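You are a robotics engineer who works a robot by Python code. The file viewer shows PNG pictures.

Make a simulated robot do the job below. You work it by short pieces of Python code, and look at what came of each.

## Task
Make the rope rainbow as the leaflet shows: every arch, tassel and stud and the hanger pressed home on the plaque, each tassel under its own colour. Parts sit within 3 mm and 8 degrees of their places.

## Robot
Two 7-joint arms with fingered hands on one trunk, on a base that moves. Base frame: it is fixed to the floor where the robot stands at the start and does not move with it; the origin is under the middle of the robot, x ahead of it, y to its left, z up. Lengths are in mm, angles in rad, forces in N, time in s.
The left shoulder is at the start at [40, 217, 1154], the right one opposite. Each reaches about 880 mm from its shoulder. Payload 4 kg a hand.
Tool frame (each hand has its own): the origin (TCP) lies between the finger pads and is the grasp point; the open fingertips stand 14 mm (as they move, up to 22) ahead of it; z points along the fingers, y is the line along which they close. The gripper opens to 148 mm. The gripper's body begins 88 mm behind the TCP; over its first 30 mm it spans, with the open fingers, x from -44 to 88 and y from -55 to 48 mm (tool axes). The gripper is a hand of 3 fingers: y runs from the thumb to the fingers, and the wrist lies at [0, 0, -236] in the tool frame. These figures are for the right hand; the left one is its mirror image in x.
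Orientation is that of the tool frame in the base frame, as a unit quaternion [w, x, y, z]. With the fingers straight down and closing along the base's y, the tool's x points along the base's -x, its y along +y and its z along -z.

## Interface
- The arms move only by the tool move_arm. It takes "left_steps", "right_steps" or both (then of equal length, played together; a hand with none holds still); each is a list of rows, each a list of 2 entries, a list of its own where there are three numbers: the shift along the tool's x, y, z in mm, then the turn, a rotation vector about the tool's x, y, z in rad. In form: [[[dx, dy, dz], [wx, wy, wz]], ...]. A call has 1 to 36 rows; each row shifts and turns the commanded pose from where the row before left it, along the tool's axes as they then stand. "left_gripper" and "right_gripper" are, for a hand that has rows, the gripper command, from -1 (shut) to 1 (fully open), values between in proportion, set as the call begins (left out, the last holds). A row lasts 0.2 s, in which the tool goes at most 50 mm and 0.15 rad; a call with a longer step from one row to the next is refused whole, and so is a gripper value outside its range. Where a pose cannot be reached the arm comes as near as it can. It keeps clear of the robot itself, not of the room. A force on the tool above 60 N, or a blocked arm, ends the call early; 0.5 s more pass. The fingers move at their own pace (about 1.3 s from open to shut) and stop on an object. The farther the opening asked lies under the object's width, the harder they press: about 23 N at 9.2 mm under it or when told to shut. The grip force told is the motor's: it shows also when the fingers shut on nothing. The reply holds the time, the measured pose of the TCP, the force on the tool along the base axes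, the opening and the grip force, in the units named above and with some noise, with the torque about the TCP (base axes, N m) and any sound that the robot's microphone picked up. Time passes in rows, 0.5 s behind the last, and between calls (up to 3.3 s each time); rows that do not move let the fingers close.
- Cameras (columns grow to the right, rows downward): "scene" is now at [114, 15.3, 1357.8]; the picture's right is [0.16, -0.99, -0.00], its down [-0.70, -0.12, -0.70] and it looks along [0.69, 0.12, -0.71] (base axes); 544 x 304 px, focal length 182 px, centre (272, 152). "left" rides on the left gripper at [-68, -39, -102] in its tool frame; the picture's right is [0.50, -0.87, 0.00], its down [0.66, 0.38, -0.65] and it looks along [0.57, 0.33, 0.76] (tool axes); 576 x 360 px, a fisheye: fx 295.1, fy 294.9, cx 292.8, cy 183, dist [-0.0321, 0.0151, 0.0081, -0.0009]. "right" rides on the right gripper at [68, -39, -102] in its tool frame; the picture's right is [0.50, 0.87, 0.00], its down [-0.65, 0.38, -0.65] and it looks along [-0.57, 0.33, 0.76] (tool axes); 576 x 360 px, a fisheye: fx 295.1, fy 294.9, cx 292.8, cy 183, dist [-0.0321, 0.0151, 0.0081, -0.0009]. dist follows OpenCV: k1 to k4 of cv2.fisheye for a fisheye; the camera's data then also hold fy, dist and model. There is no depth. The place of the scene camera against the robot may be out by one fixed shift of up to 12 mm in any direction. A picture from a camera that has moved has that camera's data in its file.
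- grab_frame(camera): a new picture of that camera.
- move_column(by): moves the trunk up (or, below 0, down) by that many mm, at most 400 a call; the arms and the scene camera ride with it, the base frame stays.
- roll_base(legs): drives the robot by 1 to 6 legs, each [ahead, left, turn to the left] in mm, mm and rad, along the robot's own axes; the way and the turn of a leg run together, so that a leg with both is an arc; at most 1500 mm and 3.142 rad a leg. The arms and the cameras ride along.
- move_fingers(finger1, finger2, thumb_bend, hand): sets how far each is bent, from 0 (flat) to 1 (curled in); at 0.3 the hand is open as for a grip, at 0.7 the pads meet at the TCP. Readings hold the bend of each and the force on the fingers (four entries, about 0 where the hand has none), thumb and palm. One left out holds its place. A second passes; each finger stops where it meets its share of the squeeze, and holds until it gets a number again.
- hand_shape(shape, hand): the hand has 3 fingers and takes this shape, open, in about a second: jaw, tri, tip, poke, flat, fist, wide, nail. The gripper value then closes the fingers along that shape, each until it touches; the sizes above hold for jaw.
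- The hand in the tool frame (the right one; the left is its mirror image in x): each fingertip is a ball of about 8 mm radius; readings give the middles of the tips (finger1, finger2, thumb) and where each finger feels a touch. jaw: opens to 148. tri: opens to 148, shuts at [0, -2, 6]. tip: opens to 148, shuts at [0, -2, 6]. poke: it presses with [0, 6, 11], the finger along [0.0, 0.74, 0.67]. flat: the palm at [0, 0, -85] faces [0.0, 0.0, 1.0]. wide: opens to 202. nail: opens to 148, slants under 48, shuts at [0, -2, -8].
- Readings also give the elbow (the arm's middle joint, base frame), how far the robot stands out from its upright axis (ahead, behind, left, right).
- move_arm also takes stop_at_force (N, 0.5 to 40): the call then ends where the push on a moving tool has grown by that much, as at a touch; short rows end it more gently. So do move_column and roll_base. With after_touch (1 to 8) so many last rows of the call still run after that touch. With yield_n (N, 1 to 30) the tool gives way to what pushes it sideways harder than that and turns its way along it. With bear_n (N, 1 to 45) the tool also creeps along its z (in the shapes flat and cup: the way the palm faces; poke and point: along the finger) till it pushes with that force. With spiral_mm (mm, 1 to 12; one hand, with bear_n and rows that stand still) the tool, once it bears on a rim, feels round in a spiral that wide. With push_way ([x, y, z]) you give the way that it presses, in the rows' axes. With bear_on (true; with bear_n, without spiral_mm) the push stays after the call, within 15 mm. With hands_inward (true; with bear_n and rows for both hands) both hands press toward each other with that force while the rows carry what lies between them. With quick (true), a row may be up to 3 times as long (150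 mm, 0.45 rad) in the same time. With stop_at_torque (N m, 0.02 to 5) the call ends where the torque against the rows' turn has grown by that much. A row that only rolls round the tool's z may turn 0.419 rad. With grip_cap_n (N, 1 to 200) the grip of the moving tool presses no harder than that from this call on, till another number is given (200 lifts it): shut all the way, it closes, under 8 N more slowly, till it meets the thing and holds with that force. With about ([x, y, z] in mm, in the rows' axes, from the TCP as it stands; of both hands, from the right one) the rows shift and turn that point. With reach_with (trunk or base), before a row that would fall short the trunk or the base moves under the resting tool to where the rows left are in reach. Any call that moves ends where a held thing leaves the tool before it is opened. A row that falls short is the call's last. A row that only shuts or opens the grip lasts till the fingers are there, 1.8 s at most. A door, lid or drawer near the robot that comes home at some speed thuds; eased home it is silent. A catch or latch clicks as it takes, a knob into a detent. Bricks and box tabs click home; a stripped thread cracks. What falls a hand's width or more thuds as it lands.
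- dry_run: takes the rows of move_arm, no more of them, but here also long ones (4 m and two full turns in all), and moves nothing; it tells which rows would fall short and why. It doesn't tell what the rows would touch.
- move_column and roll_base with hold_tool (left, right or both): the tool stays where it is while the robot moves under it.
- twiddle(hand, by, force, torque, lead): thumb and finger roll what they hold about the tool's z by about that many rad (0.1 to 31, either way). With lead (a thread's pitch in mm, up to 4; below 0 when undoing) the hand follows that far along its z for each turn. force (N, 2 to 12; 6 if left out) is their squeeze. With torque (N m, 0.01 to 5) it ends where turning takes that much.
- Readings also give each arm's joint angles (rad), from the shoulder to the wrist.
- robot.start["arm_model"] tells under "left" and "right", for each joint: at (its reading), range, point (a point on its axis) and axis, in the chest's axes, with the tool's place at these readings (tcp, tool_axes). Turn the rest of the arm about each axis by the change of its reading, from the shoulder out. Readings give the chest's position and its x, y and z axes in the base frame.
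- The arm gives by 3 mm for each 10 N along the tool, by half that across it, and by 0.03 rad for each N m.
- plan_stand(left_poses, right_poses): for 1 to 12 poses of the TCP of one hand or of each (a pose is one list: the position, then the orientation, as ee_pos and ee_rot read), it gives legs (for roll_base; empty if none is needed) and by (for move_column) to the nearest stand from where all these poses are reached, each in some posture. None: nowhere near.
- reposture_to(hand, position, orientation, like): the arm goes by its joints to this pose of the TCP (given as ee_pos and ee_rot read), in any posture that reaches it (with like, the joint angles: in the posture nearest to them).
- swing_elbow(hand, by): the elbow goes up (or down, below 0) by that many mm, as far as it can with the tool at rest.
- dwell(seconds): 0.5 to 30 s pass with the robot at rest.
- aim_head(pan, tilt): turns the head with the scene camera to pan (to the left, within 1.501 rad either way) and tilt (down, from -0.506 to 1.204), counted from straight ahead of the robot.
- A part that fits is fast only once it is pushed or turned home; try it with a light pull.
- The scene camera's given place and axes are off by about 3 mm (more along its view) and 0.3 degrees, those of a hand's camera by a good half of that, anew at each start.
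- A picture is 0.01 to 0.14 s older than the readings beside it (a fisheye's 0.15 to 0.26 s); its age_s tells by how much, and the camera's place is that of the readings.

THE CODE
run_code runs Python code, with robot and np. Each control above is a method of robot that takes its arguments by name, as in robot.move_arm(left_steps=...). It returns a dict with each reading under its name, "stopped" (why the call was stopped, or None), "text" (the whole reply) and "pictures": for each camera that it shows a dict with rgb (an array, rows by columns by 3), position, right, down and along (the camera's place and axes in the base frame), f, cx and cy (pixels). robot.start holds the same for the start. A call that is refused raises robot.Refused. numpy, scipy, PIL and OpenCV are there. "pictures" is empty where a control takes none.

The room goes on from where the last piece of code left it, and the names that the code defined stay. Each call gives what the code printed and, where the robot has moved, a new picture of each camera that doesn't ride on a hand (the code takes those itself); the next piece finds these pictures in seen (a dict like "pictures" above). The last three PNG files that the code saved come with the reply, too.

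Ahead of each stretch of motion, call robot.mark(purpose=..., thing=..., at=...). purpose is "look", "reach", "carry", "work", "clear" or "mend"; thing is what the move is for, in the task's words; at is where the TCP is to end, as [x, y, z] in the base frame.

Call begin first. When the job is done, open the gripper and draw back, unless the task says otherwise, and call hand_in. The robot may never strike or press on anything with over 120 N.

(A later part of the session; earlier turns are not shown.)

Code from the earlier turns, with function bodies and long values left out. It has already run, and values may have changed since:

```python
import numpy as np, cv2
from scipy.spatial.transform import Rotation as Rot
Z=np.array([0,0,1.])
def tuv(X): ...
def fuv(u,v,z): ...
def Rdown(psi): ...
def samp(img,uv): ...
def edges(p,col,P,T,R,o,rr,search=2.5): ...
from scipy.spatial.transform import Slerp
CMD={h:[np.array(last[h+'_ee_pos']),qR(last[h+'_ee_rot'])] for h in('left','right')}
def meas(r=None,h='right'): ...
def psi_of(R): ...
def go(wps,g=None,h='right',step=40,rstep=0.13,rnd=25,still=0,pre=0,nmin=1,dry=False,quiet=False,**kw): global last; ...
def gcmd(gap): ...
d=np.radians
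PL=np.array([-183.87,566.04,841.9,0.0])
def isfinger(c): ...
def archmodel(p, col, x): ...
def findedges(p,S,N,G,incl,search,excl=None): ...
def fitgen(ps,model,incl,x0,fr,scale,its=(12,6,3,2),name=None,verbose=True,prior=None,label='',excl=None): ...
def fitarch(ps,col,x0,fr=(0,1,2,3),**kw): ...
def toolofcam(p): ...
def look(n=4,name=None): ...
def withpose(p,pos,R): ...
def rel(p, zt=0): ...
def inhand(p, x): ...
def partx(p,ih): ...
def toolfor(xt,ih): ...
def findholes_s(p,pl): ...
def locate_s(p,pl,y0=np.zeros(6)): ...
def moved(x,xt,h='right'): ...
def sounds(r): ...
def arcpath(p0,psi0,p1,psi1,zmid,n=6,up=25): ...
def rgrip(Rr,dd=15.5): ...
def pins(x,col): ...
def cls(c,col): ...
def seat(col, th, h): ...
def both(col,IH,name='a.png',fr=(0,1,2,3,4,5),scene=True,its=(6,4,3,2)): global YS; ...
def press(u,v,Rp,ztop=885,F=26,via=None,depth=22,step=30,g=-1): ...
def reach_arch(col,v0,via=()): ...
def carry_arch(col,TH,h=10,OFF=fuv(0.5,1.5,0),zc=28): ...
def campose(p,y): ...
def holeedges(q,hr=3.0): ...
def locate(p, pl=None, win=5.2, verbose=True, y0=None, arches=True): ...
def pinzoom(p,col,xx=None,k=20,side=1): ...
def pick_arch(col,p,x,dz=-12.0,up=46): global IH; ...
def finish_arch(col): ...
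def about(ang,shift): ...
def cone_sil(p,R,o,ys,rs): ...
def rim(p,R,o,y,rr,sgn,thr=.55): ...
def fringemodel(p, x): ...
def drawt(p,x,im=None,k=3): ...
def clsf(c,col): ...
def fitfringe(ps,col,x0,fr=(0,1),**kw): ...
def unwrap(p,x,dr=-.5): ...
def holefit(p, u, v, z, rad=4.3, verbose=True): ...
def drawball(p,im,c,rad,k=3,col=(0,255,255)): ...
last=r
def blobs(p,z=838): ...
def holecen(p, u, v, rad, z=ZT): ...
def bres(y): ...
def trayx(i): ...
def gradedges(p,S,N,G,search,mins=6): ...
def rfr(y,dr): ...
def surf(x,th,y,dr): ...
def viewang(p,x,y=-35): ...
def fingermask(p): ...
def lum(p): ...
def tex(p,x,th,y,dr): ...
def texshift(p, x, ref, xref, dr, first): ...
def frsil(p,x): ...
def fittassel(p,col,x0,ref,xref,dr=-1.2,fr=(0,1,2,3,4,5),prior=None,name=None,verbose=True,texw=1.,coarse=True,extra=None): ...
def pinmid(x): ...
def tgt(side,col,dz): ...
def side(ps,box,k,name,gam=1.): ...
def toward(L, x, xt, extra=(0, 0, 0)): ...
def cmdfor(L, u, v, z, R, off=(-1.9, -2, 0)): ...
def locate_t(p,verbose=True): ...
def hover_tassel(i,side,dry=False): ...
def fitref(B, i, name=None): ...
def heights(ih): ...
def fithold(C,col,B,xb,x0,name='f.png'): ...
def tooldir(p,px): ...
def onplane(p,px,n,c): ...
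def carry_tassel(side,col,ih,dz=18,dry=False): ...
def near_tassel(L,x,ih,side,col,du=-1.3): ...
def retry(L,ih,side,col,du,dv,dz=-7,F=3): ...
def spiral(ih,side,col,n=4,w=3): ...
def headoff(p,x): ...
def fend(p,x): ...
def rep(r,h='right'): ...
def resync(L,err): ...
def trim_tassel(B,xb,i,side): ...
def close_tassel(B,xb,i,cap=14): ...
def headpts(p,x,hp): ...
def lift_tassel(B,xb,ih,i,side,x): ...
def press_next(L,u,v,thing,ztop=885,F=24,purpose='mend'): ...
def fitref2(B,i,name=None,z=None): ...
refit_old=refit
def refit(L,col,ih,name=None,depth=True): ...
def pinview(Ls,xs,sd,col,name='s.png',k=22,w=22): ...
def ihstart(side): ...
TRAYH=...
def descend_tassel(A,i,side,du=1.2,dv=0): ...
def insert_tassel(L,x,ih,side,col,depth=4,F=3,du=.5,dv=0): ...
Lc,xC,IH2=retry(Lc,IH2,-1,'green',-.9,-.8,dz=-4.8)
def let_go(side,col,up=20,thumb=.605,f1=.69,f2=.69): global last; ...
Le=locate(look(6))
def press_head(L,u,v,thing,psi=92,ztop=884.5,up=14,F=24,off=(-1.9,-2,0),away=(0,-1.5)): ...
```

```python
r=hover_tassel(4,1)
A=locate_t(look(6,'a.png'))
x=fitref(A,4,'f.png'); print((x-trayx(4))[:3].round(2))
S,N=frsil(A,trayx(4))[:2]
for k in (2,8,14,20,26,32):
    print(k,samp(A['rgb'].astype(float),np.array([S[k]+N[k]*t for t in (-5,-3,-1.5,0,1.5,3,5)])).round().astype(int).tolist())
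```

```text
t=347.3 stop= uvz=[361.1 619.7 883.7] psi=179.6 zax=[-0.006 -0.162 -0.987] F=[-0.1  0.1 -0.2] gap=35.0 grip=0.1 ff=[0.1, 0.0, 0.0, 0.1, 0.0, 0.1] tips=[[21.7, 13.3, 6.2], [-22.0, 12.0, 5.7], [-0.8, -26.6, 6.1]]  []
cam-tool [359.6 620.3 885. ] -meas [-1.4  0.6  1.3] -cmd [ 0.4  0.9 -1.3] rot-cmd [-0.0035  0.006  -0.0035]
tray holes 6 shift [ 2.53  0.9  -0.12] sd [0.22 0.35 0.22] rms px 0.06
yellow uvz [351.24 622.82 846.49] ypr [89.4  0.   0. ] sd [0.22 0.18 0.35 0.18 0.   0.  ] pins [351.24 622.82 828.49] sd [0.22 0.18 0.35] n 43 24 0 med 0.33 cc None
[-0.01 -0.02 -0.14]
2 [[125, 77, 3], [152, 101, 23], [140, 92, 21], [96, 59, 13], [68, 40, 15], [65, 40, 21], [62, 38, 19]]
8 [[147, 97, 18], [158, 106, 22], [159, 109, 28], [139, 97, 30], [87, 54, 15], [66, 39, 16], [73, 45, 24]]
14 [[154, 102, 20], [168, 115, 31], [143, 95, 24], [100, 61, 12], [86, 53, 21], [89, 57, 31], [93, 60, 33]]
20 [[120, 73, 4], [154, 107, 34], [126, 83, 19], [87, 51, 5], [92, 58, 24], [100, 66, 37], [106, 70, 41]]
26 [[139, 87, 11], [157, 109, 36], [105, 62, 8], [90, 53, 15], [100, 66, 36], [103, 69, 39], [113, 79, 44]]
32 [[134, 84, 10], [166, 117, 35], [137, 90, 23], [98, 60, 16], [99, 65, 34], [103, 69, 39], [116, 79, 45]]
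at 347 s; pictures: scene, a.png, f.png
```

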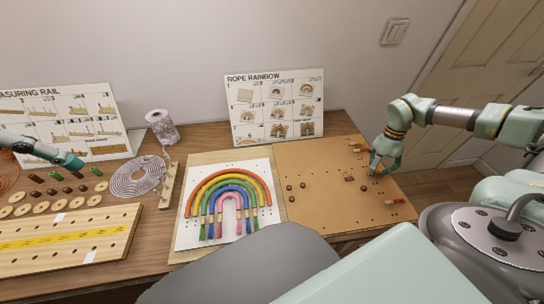

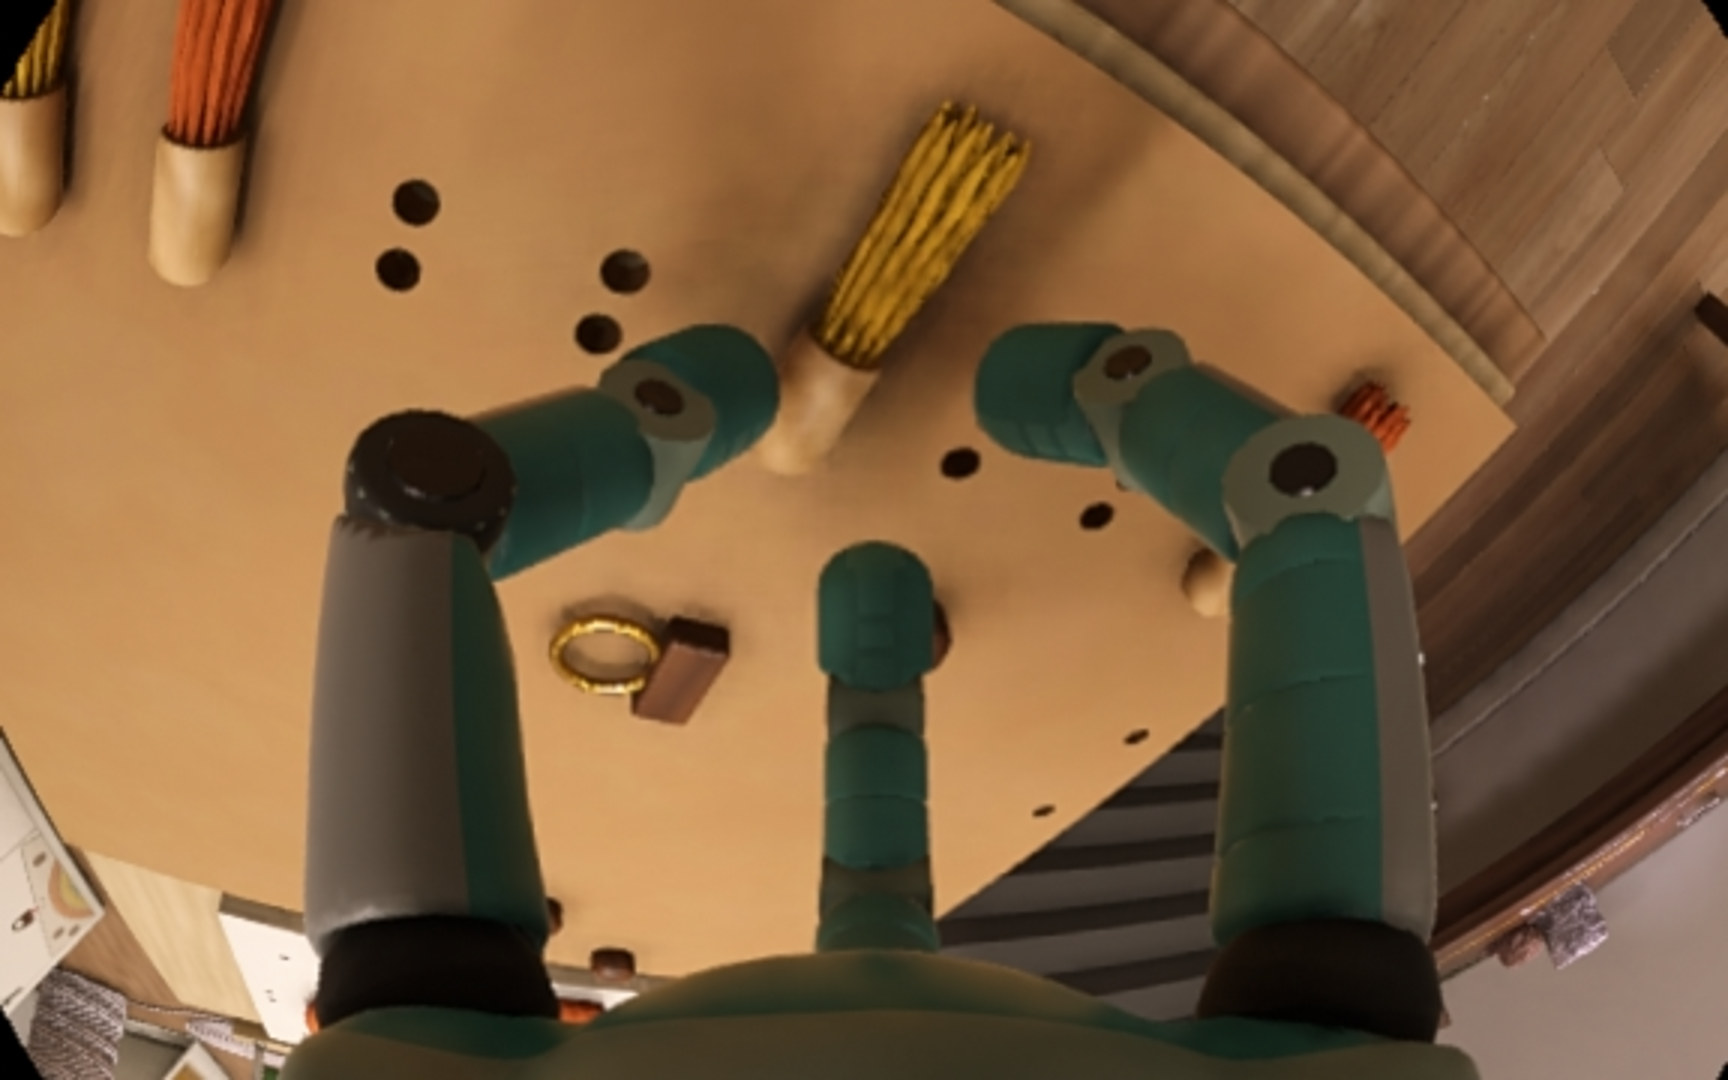

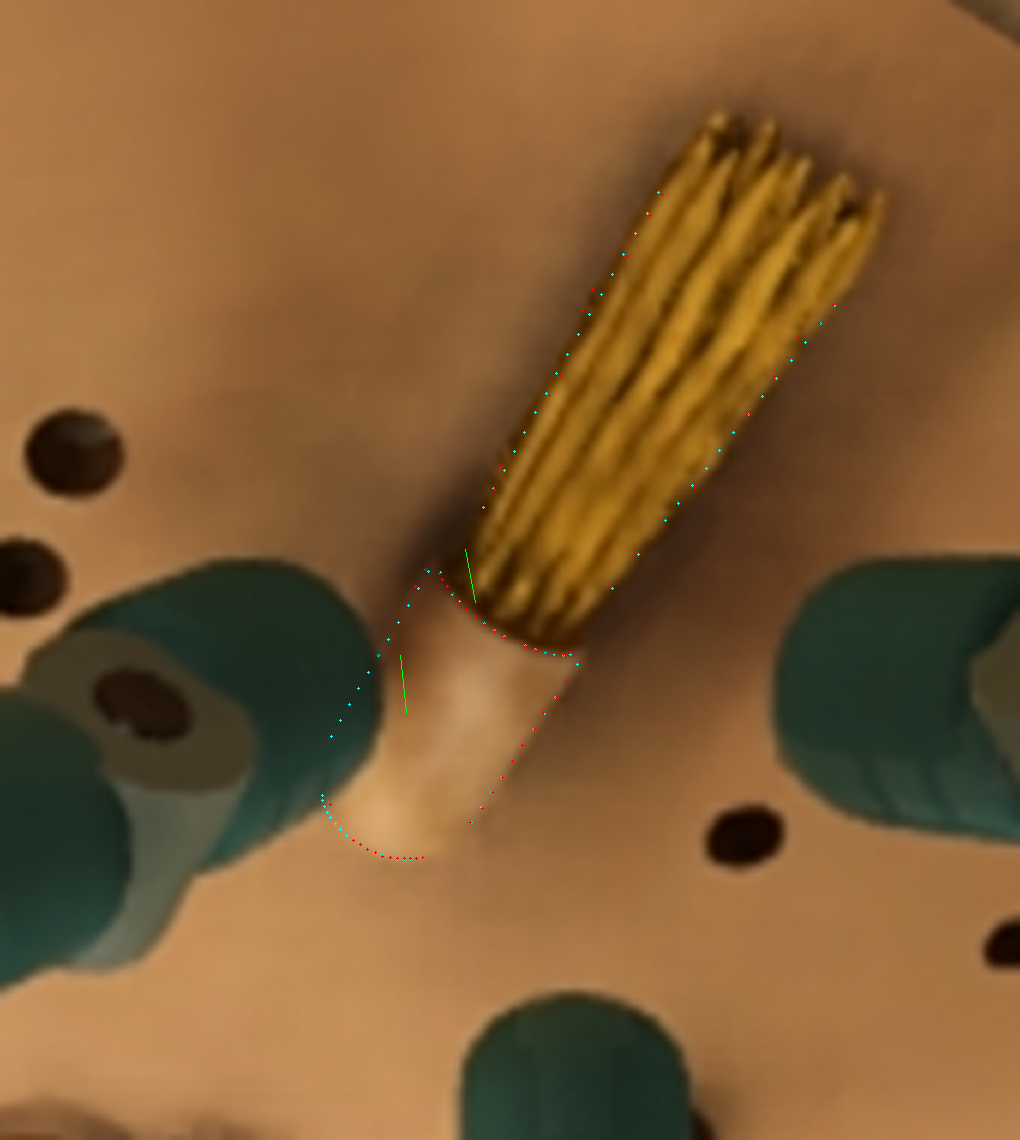

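```python
def clsf(c,col):
    c=np.array(c,float)+2; R_,G,B=c[...,0],c[...,1],c[...,2]
    if col=='pink': return (B>0.8*G)&(R_>1.25*G)
    if col=='blue': return (B>1.0*G)&(B>1.05*R_)
    if col=='green': return (G>0.95*R_)&(B<0.78*G)
    if col=='yellow': return (B<0.40*G)&(G>0.53*R_)&(G<R_)
    if col=='orange': return (G<0.5*R_)&(B<0.66*G)
TRAYH+= [[351.25+s*7,542.84+40*(i-2)] for i in (5,) for s in (-1,1)]
B,xb=descend_tassel(A,4,1,du=1.0,dv=.2)
```

```text
t=348.9 stop= uvz=[358.2 615.3 861.2] psi=180.1 zax=[ 0.001 -0.157 -0.988] F=[-0.5  1.   1. ] gap=35.3 grip=0.2 ff=[0.0, 0.0, 0.0, 0.1, 1.0, 0.0] tips=[[21.7, 13.3, 6.2], [-22.0, 12.0, 5.7], [0.1, -24.7, 6.7]]  []
cam-tool [357.7 616.6 861.6] -meas [-0.4  1.3  0.4] -cmd [ 1.3 -1.  -1.8] rot-cmd [-0.0077  0.005  -0.0027]
tray holes 7 shift [0.34 0.38 0.85] sd [0.13 0.24 0.16] rms px 0.05
yellow uvz [351.34 622.79 846.63] ypr [89.6  0.   0. ] sd [0.06 0.06 0.   0.14 0.   0.  ] pins [351.34 622.79 828.63] sd [0.06 0.06 0.  ] n 46 23 0 med 0.33 cc None
in hand [-6.77 -8.47 14.77] want [-7.  -6.3 14.8]
at 349 s; pictures: scene, f.png
```

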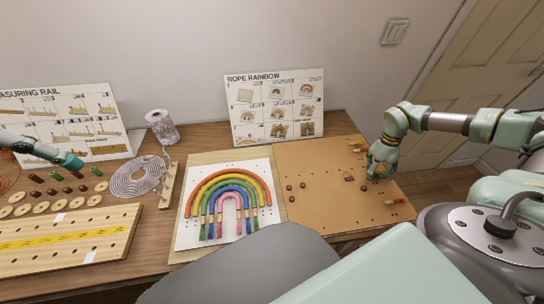

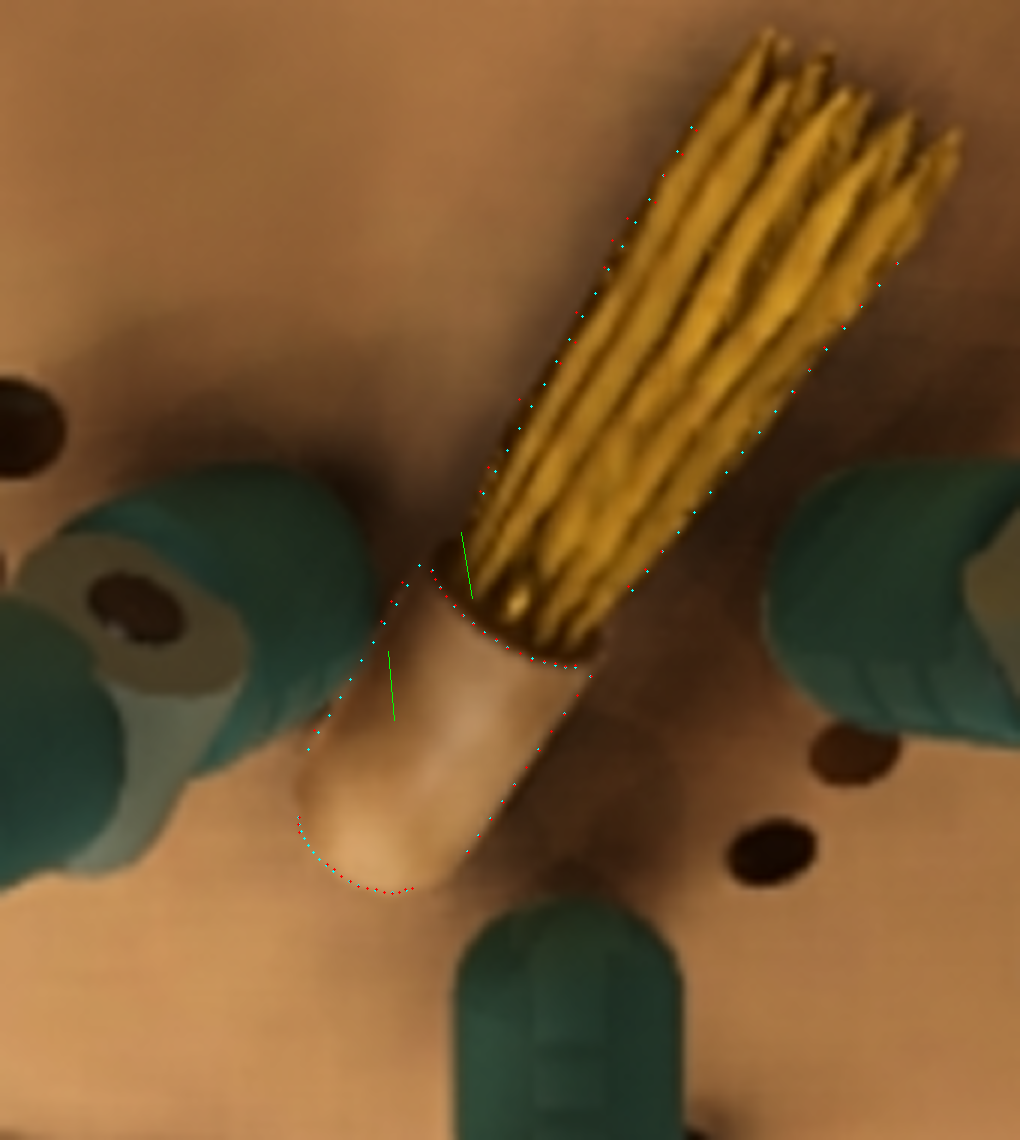

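```python
c,Rc=CMD['right']
r=go([(c+fuv(0,2.3,.4),Rc)],step=3,stop_at_force=4,still=1,quiet=True)
if r['stopped']: CMD['right'][1]=Rc; rep(r)
B=locate_t(look(8)); xb=fitref2(B,4); print('in hand',inhand(B,xb)[0].round(2))
if abs(inhand(B,xb)[0][1]+6.7)<1.1 and inhand(B,xb)[0][2]<16.2: C,xc,IH=close_tassel(B,xb,4)
```

```text
cam-tool [358.1 620.2 861.4] -meas [-1.2  1.  -0.3] -cmd [ 1.7  0.3 -2.4] rot-cmd [-0.0091  0.0049 -0.0024]
tray holes 7 shift [-0.03 -2.21  0.73] sd [0.12 0.22 0.15] rms px 0.04
yellow uvz [351.34 622.82 846.63] ypr [89.8  0.   0. ] sd [0.06 0.07 0.   0.16 0.   0.  ] pins [351.34 622.82 828.63] sd [0.06 0.07 0.  ] n 42 23 0 med 0.48 cc None
in hand [-6.8  -7.3  14.54]
t=351.5 stop= uvz=[358.3 617.7 862.3] psi=180.1 zax=[ 0.002 -0.159 -0.987] F=[-0.2 -0.5  1.4] gap=14.3 grip=13.8 ff=[0.0, 0.0, 0.0, 0.0, 12.8, 0.0] tips=[[5.5, 5.5, 4.5], [-4.9, 5.2, 5.6], [0.5, -20.2, 6.0]]  []
[None, None, [-0.5, -14.9, 7.1]] [0.71, 0.71, 0.63]
cam-tool [358.2 619.2 862. ] -meas [-0.1  1.4 -0.3] -cmd [ 1.8 -0.7 -1.8] rot-cmd [-0.0089  0.0054 -0.0017]
tray holes 6 shift [-0.17  0.11  0.76] sd [0.15 0.24 0.22] rms px 0.1
coarse roll [ 0.86 -3.  ]
yellow uvz [352.13 624.03 847.04] ypr [88.8 -0.4 -2.6] sd [0.25 0.17 0.32 0.21 0.37 0.71] pins [352.27 624.83 829.06] sd [0.35 0.3  0.33] n 27 23 18 med 0.42 cc 0.83
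in hand [-5.97 -7.19 14.77] tips [[-12.5, -9.9, 6.9], [-12.7, 0.5, 5.9], [12.2, -4.3, 0.3]]
at 352 s; pictures: scene, f.png
```

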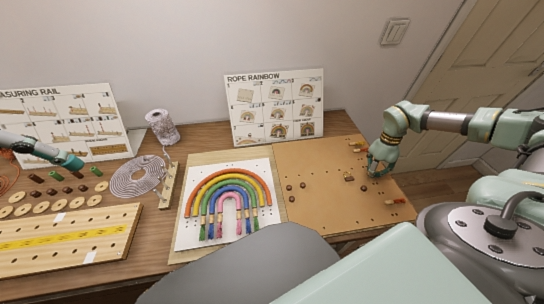

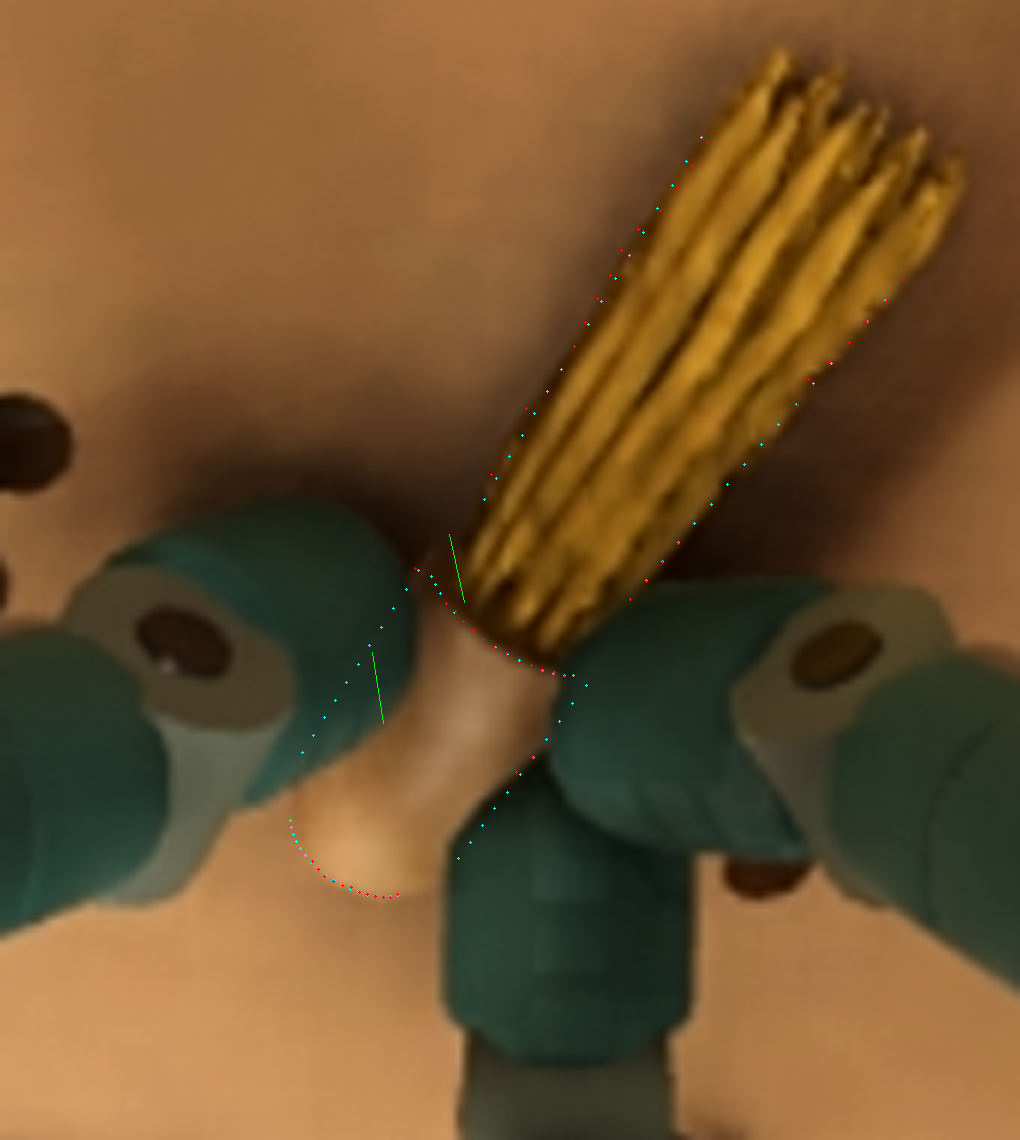

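```python
IH0=IH
D,xd,IH=lift_tassel(B,xb,IH,4,1,xc)
P,R=toolfor(tgt(1,'yellow',4),IH); print(tuv(P),tuv(R[:,2]).round(3),np.degrees(psi_of(R)))
if not last['stopped'] and np.linalg.norm(IH[0]-IH0[0])<2 and last['right_grip_force']>12:
    HREF=(B,xb.copy())
    La,xA,IH2=carry_tassel(1,'yellow',IH)
    print(IH2[0].round(2),IH[0].round(2),heights(IH2)); x1=fittassel(La,'yellow',xA,D,xd,coarse=True,refcol='yellow'); print(tgt(1,'yellow',10))
    pinview([D,La],[xd,xA],1,'yellow')
```

```text
t=353.1 stop= uvz=[358.  616.3 877.5] psi=180.1 zax=[ 0.001 -0.157 -0.988] F=[-0.2 -0.3 -1.3] gap=13.6 grip=14.0 ff=[0.1, 0.1, 0.1, 0.0, 12.7, 0.0] tips=[[5.6, 4.9, 5.3], [-4.9, 5.2, 5.6], [0.5, -20.2, 6.0]]  []
[None, None, [-0.4, -14.5, 6.8]]
cam-tool [356.4 617.4 878.1] -meas [-1.5  1.1  0.6] -cmd [ 0.6 -1.3 -0.8] rot-cmd [-0.0093  0.0058 -0.0036]
tray holes 7 shift [ 1.    0.32 -0.57] sd [0.15 0.28 0.24] rms px 0.15
coarse roll [ 0.83 -1.5 ]
yellow uvz [351.26 621.91 860.61] ypr [90.  -0.5 -5.5] sd [0.29 0.19 0.37 0.25 0.54 0.89] pins [351.43 623.64 842.7 ] sd [0.42 0.38 0.38] n 16 27 18 med 0.54 cc 0.83
in hand [-6.36 -6.88 15.91] tips [[-11.4, -10.1, 7.7], [-11.8, 0.4, 7.5], [12.7, -5.0, 0.7]]
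[-78.50289289 530.54079271 870.98180001] [-0.253  0.008 -0.967] 90.11947156035805
t=357.7 stop= uvz=[-75.1 527.4 886.4] psi=90.3 zax=[-0.256  0.003 -0.967] F=[-0.3  0.1 -0.6] gap=13.6 grip=13.5 ff=[0.1, 0.1, 0.0, 0.0, 12.7, 0.1] tips=[[5.6, 4.9, 5.3], [-4.9, 5.2, 5.6], [0.1, -19.9, 6.4]]  []
cam-tool [-74.6 528.5 885.9] -meas [ 0.5  1.1 -0.5] -cmd [ 3.4 -0.5 -0.1] rot-cmd [-0.004   0.0033  0.0005]
locate holes 4 arch pts [102, 57, 128, 187, 210] shift [0.54 0.46 1.27] rot [0.0007 0.0025 0.0028] sd [0.2  0.16 0.47] med px 0.13
yellow uvz [-71.29 534.41 871.47] ypr [ 0.8 -0.3 -1.1] sd [0.33 0.45 0.55 0.32 0.44 0.97] pins [-70.93 534.31 853.47] sd [0.47 0.57 0.56] n 30 32 15 med 0.59 cc 0.71
   change [ 0.66 -0.93  1.24] [ 0.6 -0.1 -1.5] edges [(1, np.float64(-0.87)), (11, np.float64(0.0)), (18, np.float64(-0.03))]
[-5.44 -7.19 14.54] [-6.36 -6.88 15.91] [[-12.0, -9.1, 6.7], [-12.2, 1.4, 6.6], [11.6, -3.7, -1.2]]
yellow uvz [-71.1  534.19 871.74] ypr [ 0.9 -0.5 -1.3] sd [0.23 0.32 0.4  0.24 0.36 0.72] pins [-70.69 534.04 853.74] sd [0.3  0.41 0.4 ] n 30 30 14 med 0.45 cc 0.8
[-75.87 537.04 859.9    0.     0.     0.  ]
at 358 s; pictures: scene, f.png, s.png
```

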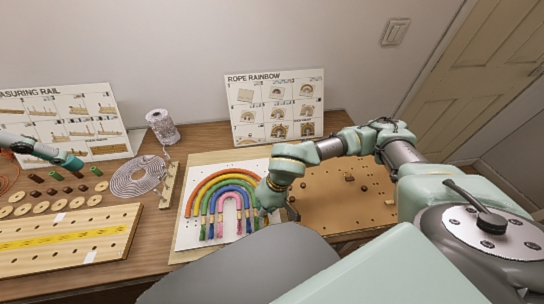

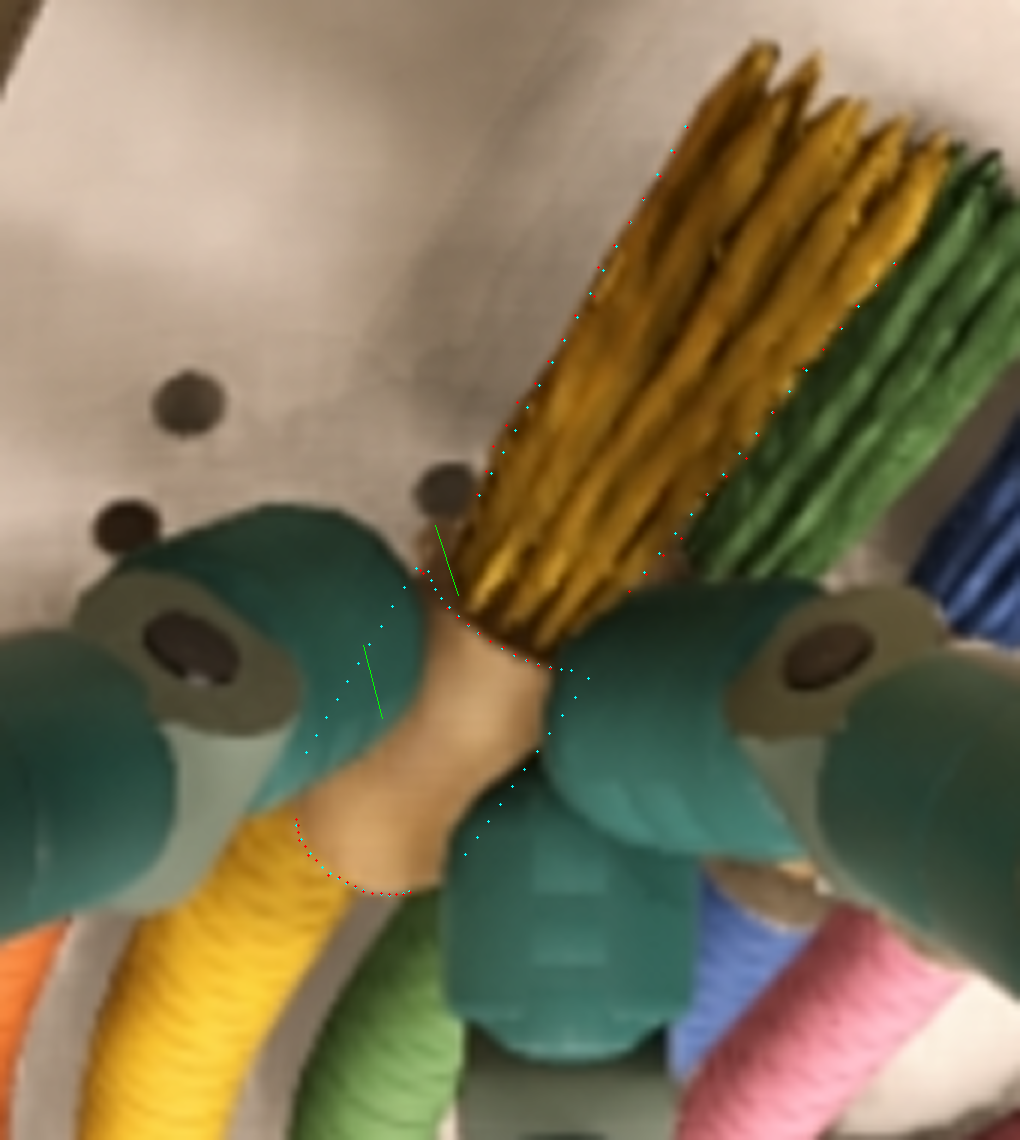

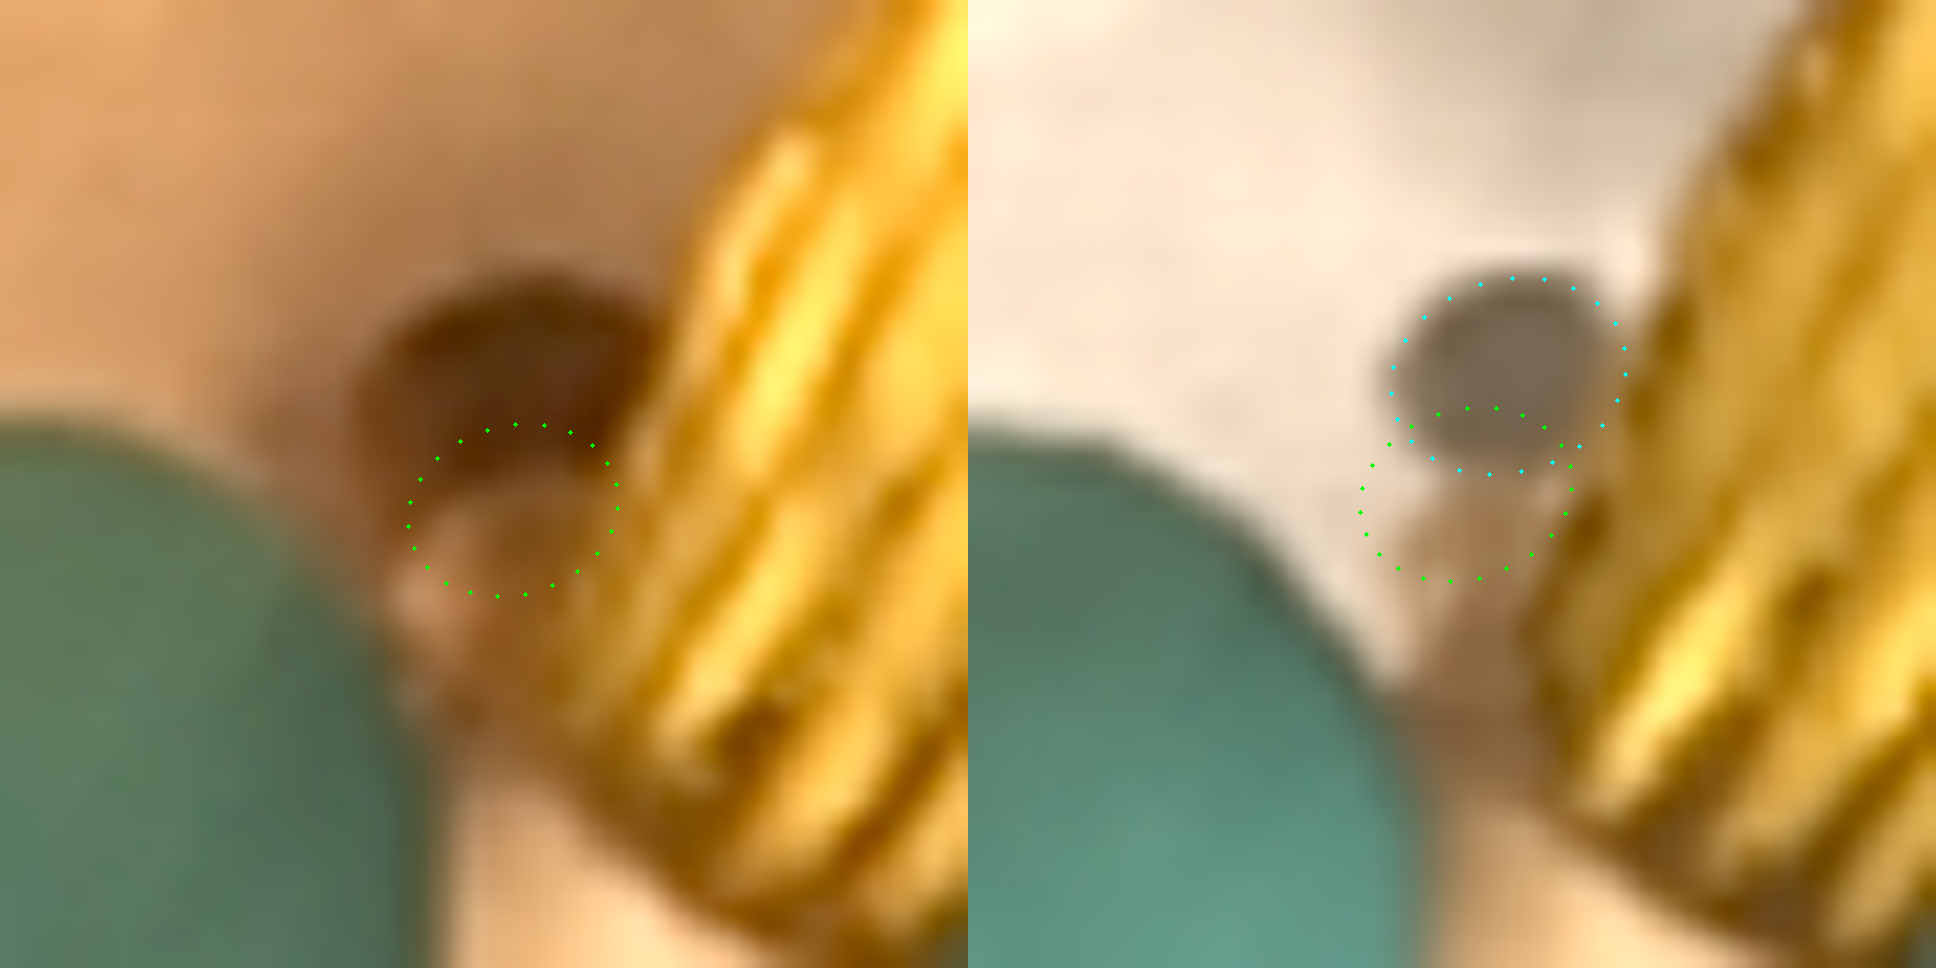

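```python
HREF=(La,xA.copy())
Lb,xB,IH2=near_tassel(La,xA,IH2,1,'yellow',du=0); pinview([Lb],[xB],1,'yellow')
```

```text
t=359.0 stop= uvz=[-79.9 530.4 877.3] psi=89.2 zax=[-0.27   0.008 -0.963] F=[-0.3  0.9  0.1] gap=13.6 grip=14.1 ff=[0.1, 0.1, 0.1, 0.0, 12.8, 0.0] tips=[[5.6, 4.9, 5.3], [-4.9, 5.2, 5.6], [0.1, -19.9, 6.4]]  []
cam-tool [-80.6 531.6 879. ] -meas [-0.7  1.3  1.7] -cmd [ 1.7 -0.   2. ] rot-cmd [-0.0103 -0.0009 -0.0031]
locate holes 2 arch pts [105, 60, 119, 204, 200] shift [ 1.99  0.75 -1.42] rot [0.0014 0.001  0.0015] sd [0.22 0.17 0.46] med px 0.07
yellow uvz [-75.8  537.87 861.77] ypr [-0.2 -0.5 -1. ] sd [0.14 0.18 0.22 0.19 0.3  0.6 ] pins [-75.49 537.72 843.77] sd [0.24 0.26 0.23] n 31 28 18 med 0.32 cc 0.94
   change [-0.   -0.   -0.07] [ 0.1 -0.1 -0.6] edges [(1, np.float64(-0.89)), (11, np.float64(0.07)), (19, np.float64(-0.07))]
  off [0.38 0.68 1.87]
at 359 s; pictures: scene, s.png
```

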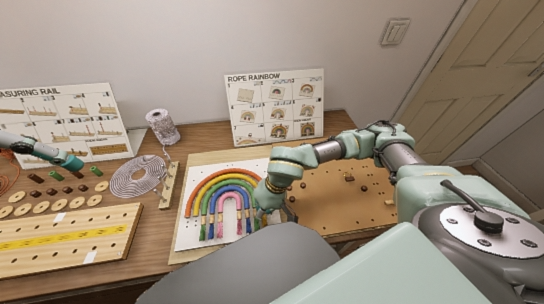

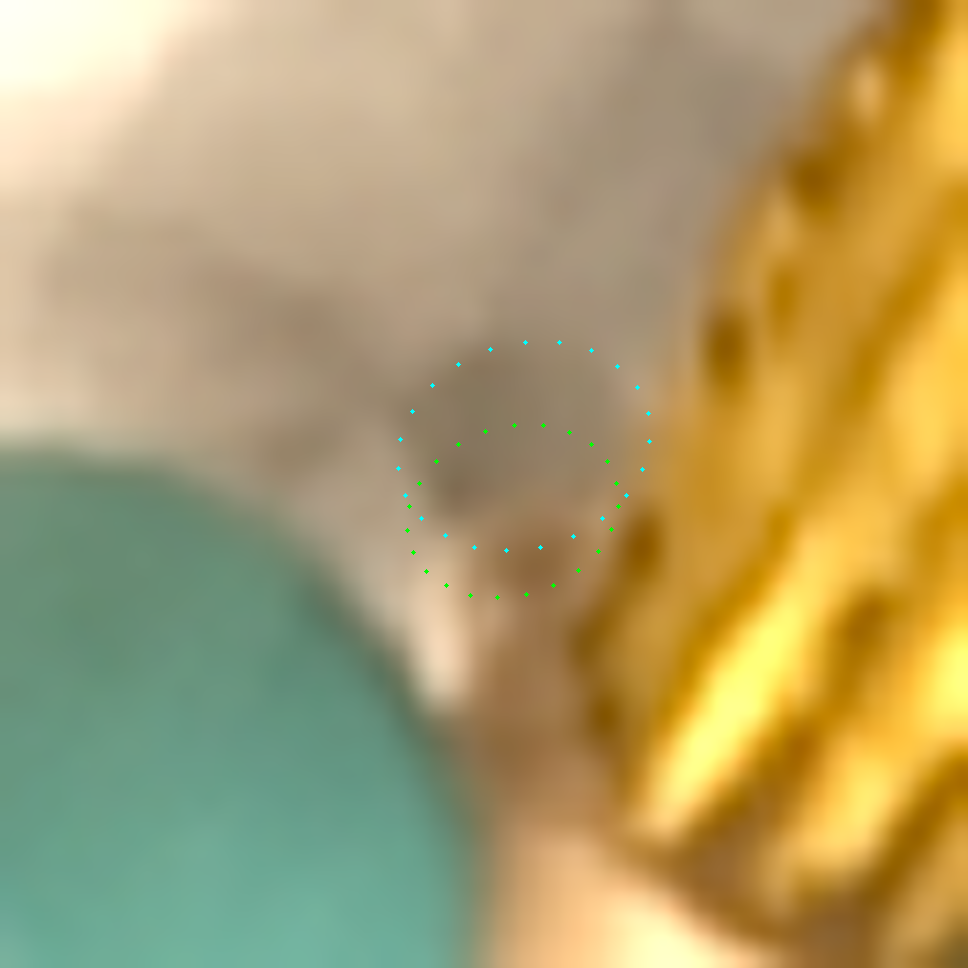

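```python
Lc,xC,IH2=insert_tassel(Lb,xB,IH2,1,'yellow',depth=4.0,du=.7,dv=-.6); pinview([Lc],[xC],1,'yellow')
```

```text
t=361.0 stop= uvz=[-80.5 529.  871.1] psi=89.3 zax=[-0.284  0.018 -0.959] F=[1.3 0.2 0.5] gap=13.9 grip=14.0 ff=[0.0, 0.0, 0.0, 0.0, 13.9, 0.0] tips=[[5.6, 4.9, 5.3], [-4.9, 5.2, 5.6], [0.1, -19.9, 6.4]]  []
cam-tool [-80.1 530.1 871.3] -meas [0.4 1.2 0.2] -cmd [1.3 0.1 0.1] rot-cmd [-0.0052 -0.0021 -0.0064]
locate holes 1 arch pts [84, 61, 116, 208, 203] shift [ 1.77  0.19 -0.39] rot [0.0011 0.0008 0.0014] sd [0.23 0.22 0.44] med px 0.11
yellow uvz [-75.72 536.13 855.01] ypr [-0.3  0.6 -2.1] sd [0.19 0.25 0.29 0.21 0.32 0.64] pins [-75.06 536.31 837.03] sd [0.28 0.33 0.29] n 30 31 17 med 0.33 cc 0.82
   change [-0.02  0.12 -0.01] [-0.1  0.3 -2. ] edges [(1, np.float64(-0.78)), (10, np.float64(-0.16)), (19, np.float64(-0.02))]
  off [ 0.81 -0.73 -4.87]
at 361 s; pictures: scene, f.png, s.png
```

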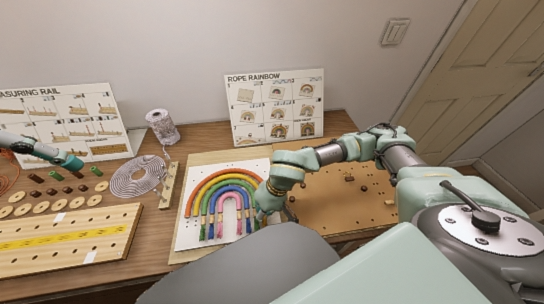

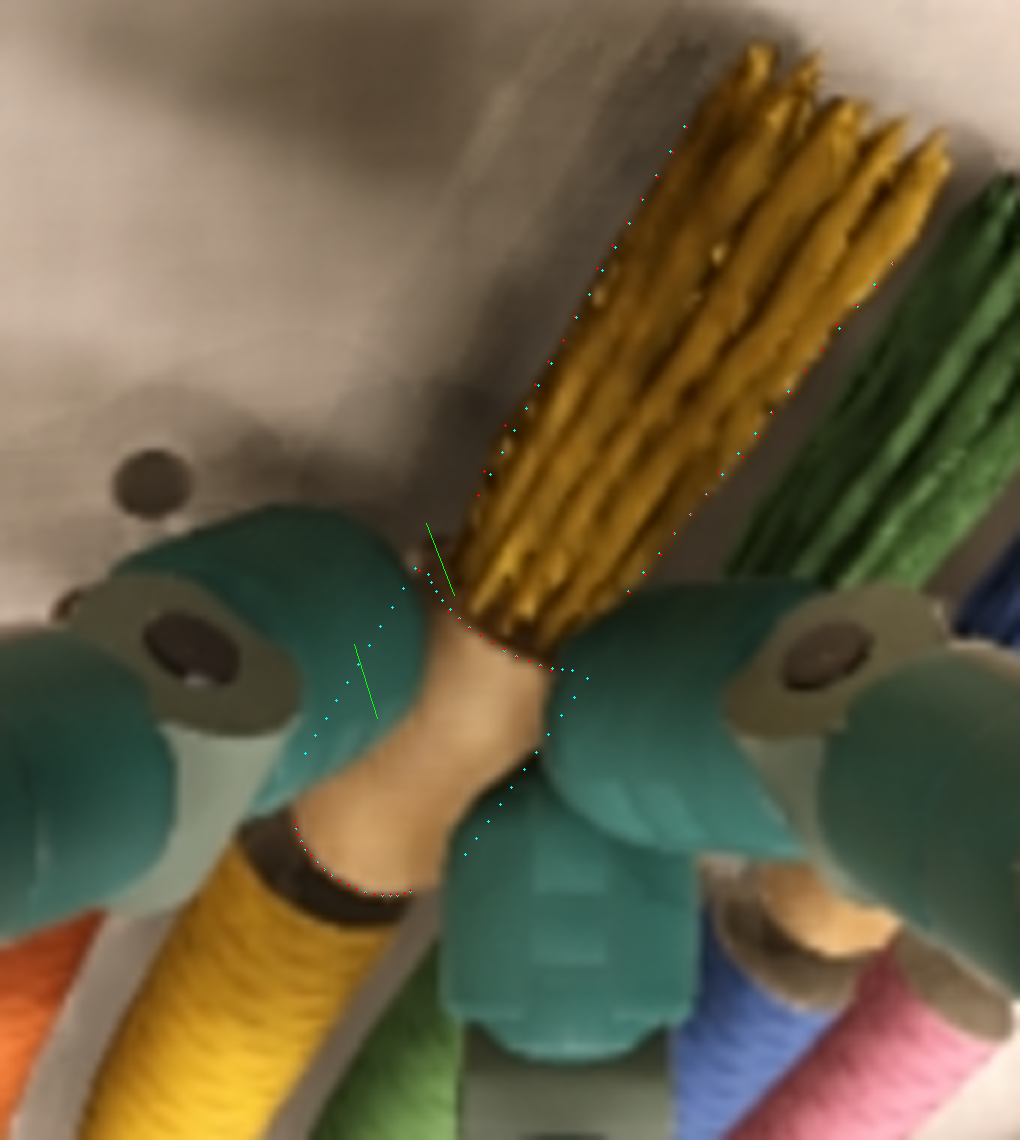

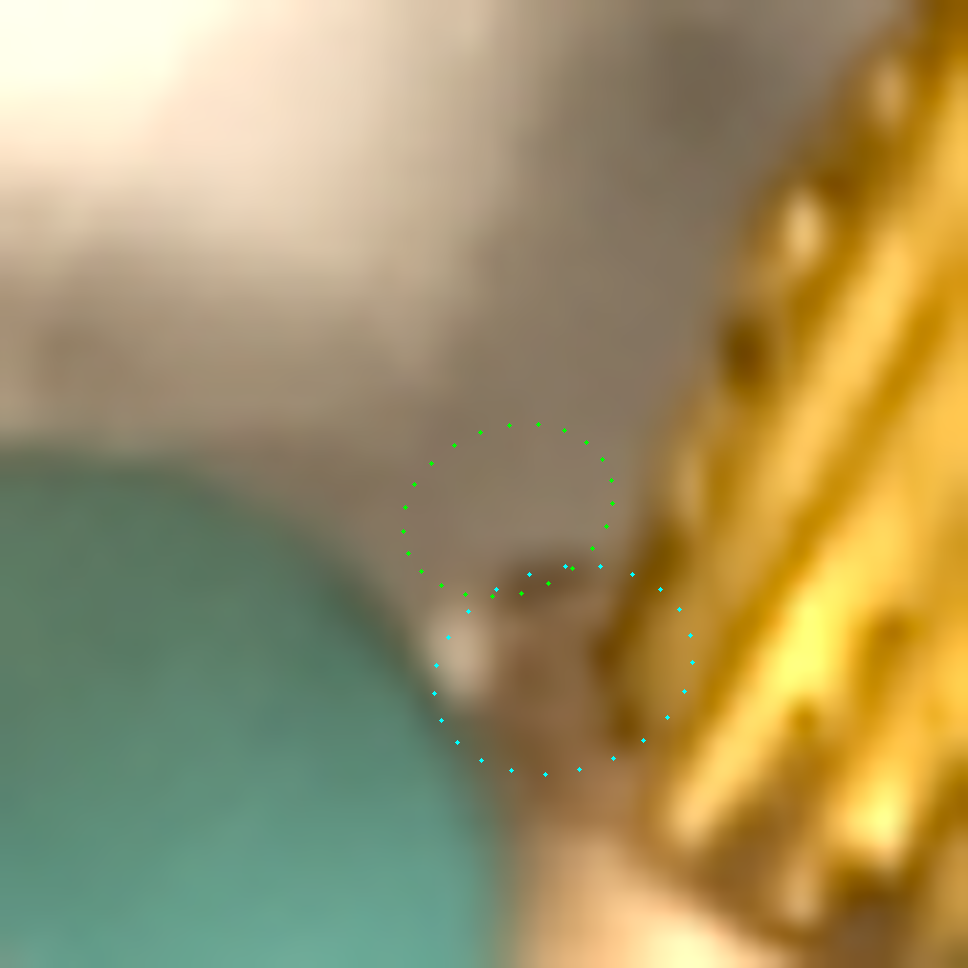

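```python
let_go(1,'yellow',f1=.703,f2=.703)
Le=locate(look(6)); x=refit_old(Le,'yellow',inhand(Le,tgt(1,'yellow',1.0)),'f.png',depth=False)
ok=abs(x[1]-537)<1.6 and abs(x[0]-tgt(1,'yellow',0)[0])<2.2 and not sounds(last)
if ok: r=press_head(Le,PL[0]+108+.4,PL[1]-29,'yellow tassel',psi=92,away=(.5,0))
```

```text
t=361.9 stop= uvz=[-81.  528.8 871. ] psi=89.3 zax=[-0.286  0.019 -0.958] F=[ 0.3  0.2 -0.2] gap=17.0 grip=0.0 ff=[0.0, 0.0, 0.1, 0.1, 0.1, 0.0] tips=[[7.7, 4.4, 5.3], [-7.4, 4.4, 6.9], [-0.1, -27.8, 6.1]]  []
cam-tool [-80.7 530.  871.1] -meas [0.3 1.1 0.1] -cmd [ 0.7 -0.1 -0.1] rot-cmd [-0.0053 -0.001  -0.0062]
locate holes 1 arch pts [92, 68, 92, 217, 239] shift [ 1.79  0.37 -0.36] rot [0.0009 0.0011 0.002 ] sd [0.45 0.3  0.43] med px 0.1
yellow uvz [-75.16 536.16 850.9 ] ypr [-1.2  0.   0. ] change [ 0.71 -0.88  0.  ] -1.24 edges [(6, np.float64(-1.19)), (16, np.float64(-0.22)), (19, np.float64(-0.2))]
pressed at [-79.  534.3 876.2] F [-0.3  0.4  1.3] True [] ['heard: snap'] t 365.4
at 365 s; pictures: scene, f.png
```

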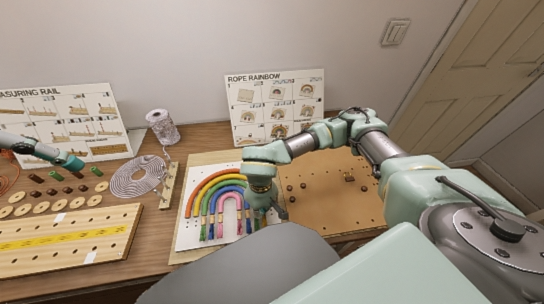

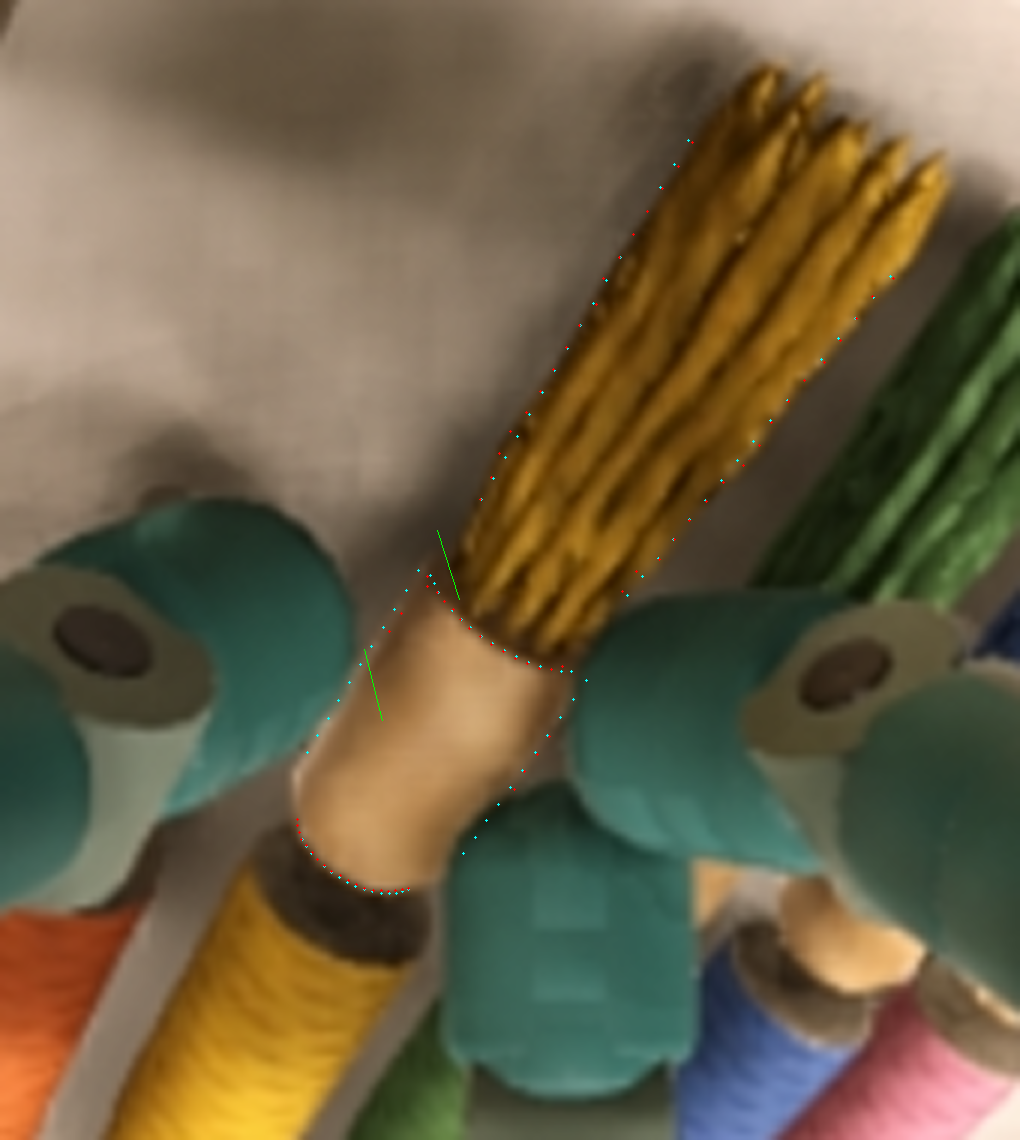

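```python
def ihstart(side):
    rho,za=(d(4),15.2) if side<0 else (d(-9),14.8)
    by=np.array([-1.,0,0]); bz=np.array([0,-np.sin(rho),-np.cos(rho)]); return np.array([-7.0,-7.2 if side<0 else -6.8,za]),np.c_[np.cross(by,bz),by,bz]
TRAYH+= [[351.25+s*7,542.84+40*(i-2)] for i in (4,) for s in (-1,1)]
r=hover_tassel(8,-1)
A=locate_t(look(6,'a.png'))
x=fitref(A,8,'f.png'); print((x-trayx(8))[:3].round(2))
```

```text
t=369.8 stop= uvz=[358.5 774.7 884.3] psi=179.9 zax=[ 0.004  0.062 -0.998] F=[ 0.3 -0.9 -0.3] gap=34.9 grip=0.0 ff=[0.0, 0.0, 0.1, 0.1, 0.0, 0.0] tips=[[22.4, 12.8, 6.1], [-22.5, 12.4, 6.3], [0.0, -25.1, 6.0]]  []
cam-tool [359.2 775.6 884.3] -meas [ 0.7  0.9 -0. ] -cmd [ 0.   0.5 -1. ] rot-cmd [-0.0086 -0.0005 -0.0011]
tray holes 11 shift [ 1.5  -1.23  0.17] sd [0.15 0.2  0.23] rms px 0.1
yellow uvz [351.48 782.87 846.98] ypr [89.8  0.   0. ] sd [0.24 0.1  0.41 0.13 0.   0.  ] pins [351.48 782.87 828.98] sd [0.24 0.1  0.41] n 45 33 0 med 0.27 cc None
[0.23 0.03 0.35]
at 370 s; pictures: scene, a.png, f.png
```

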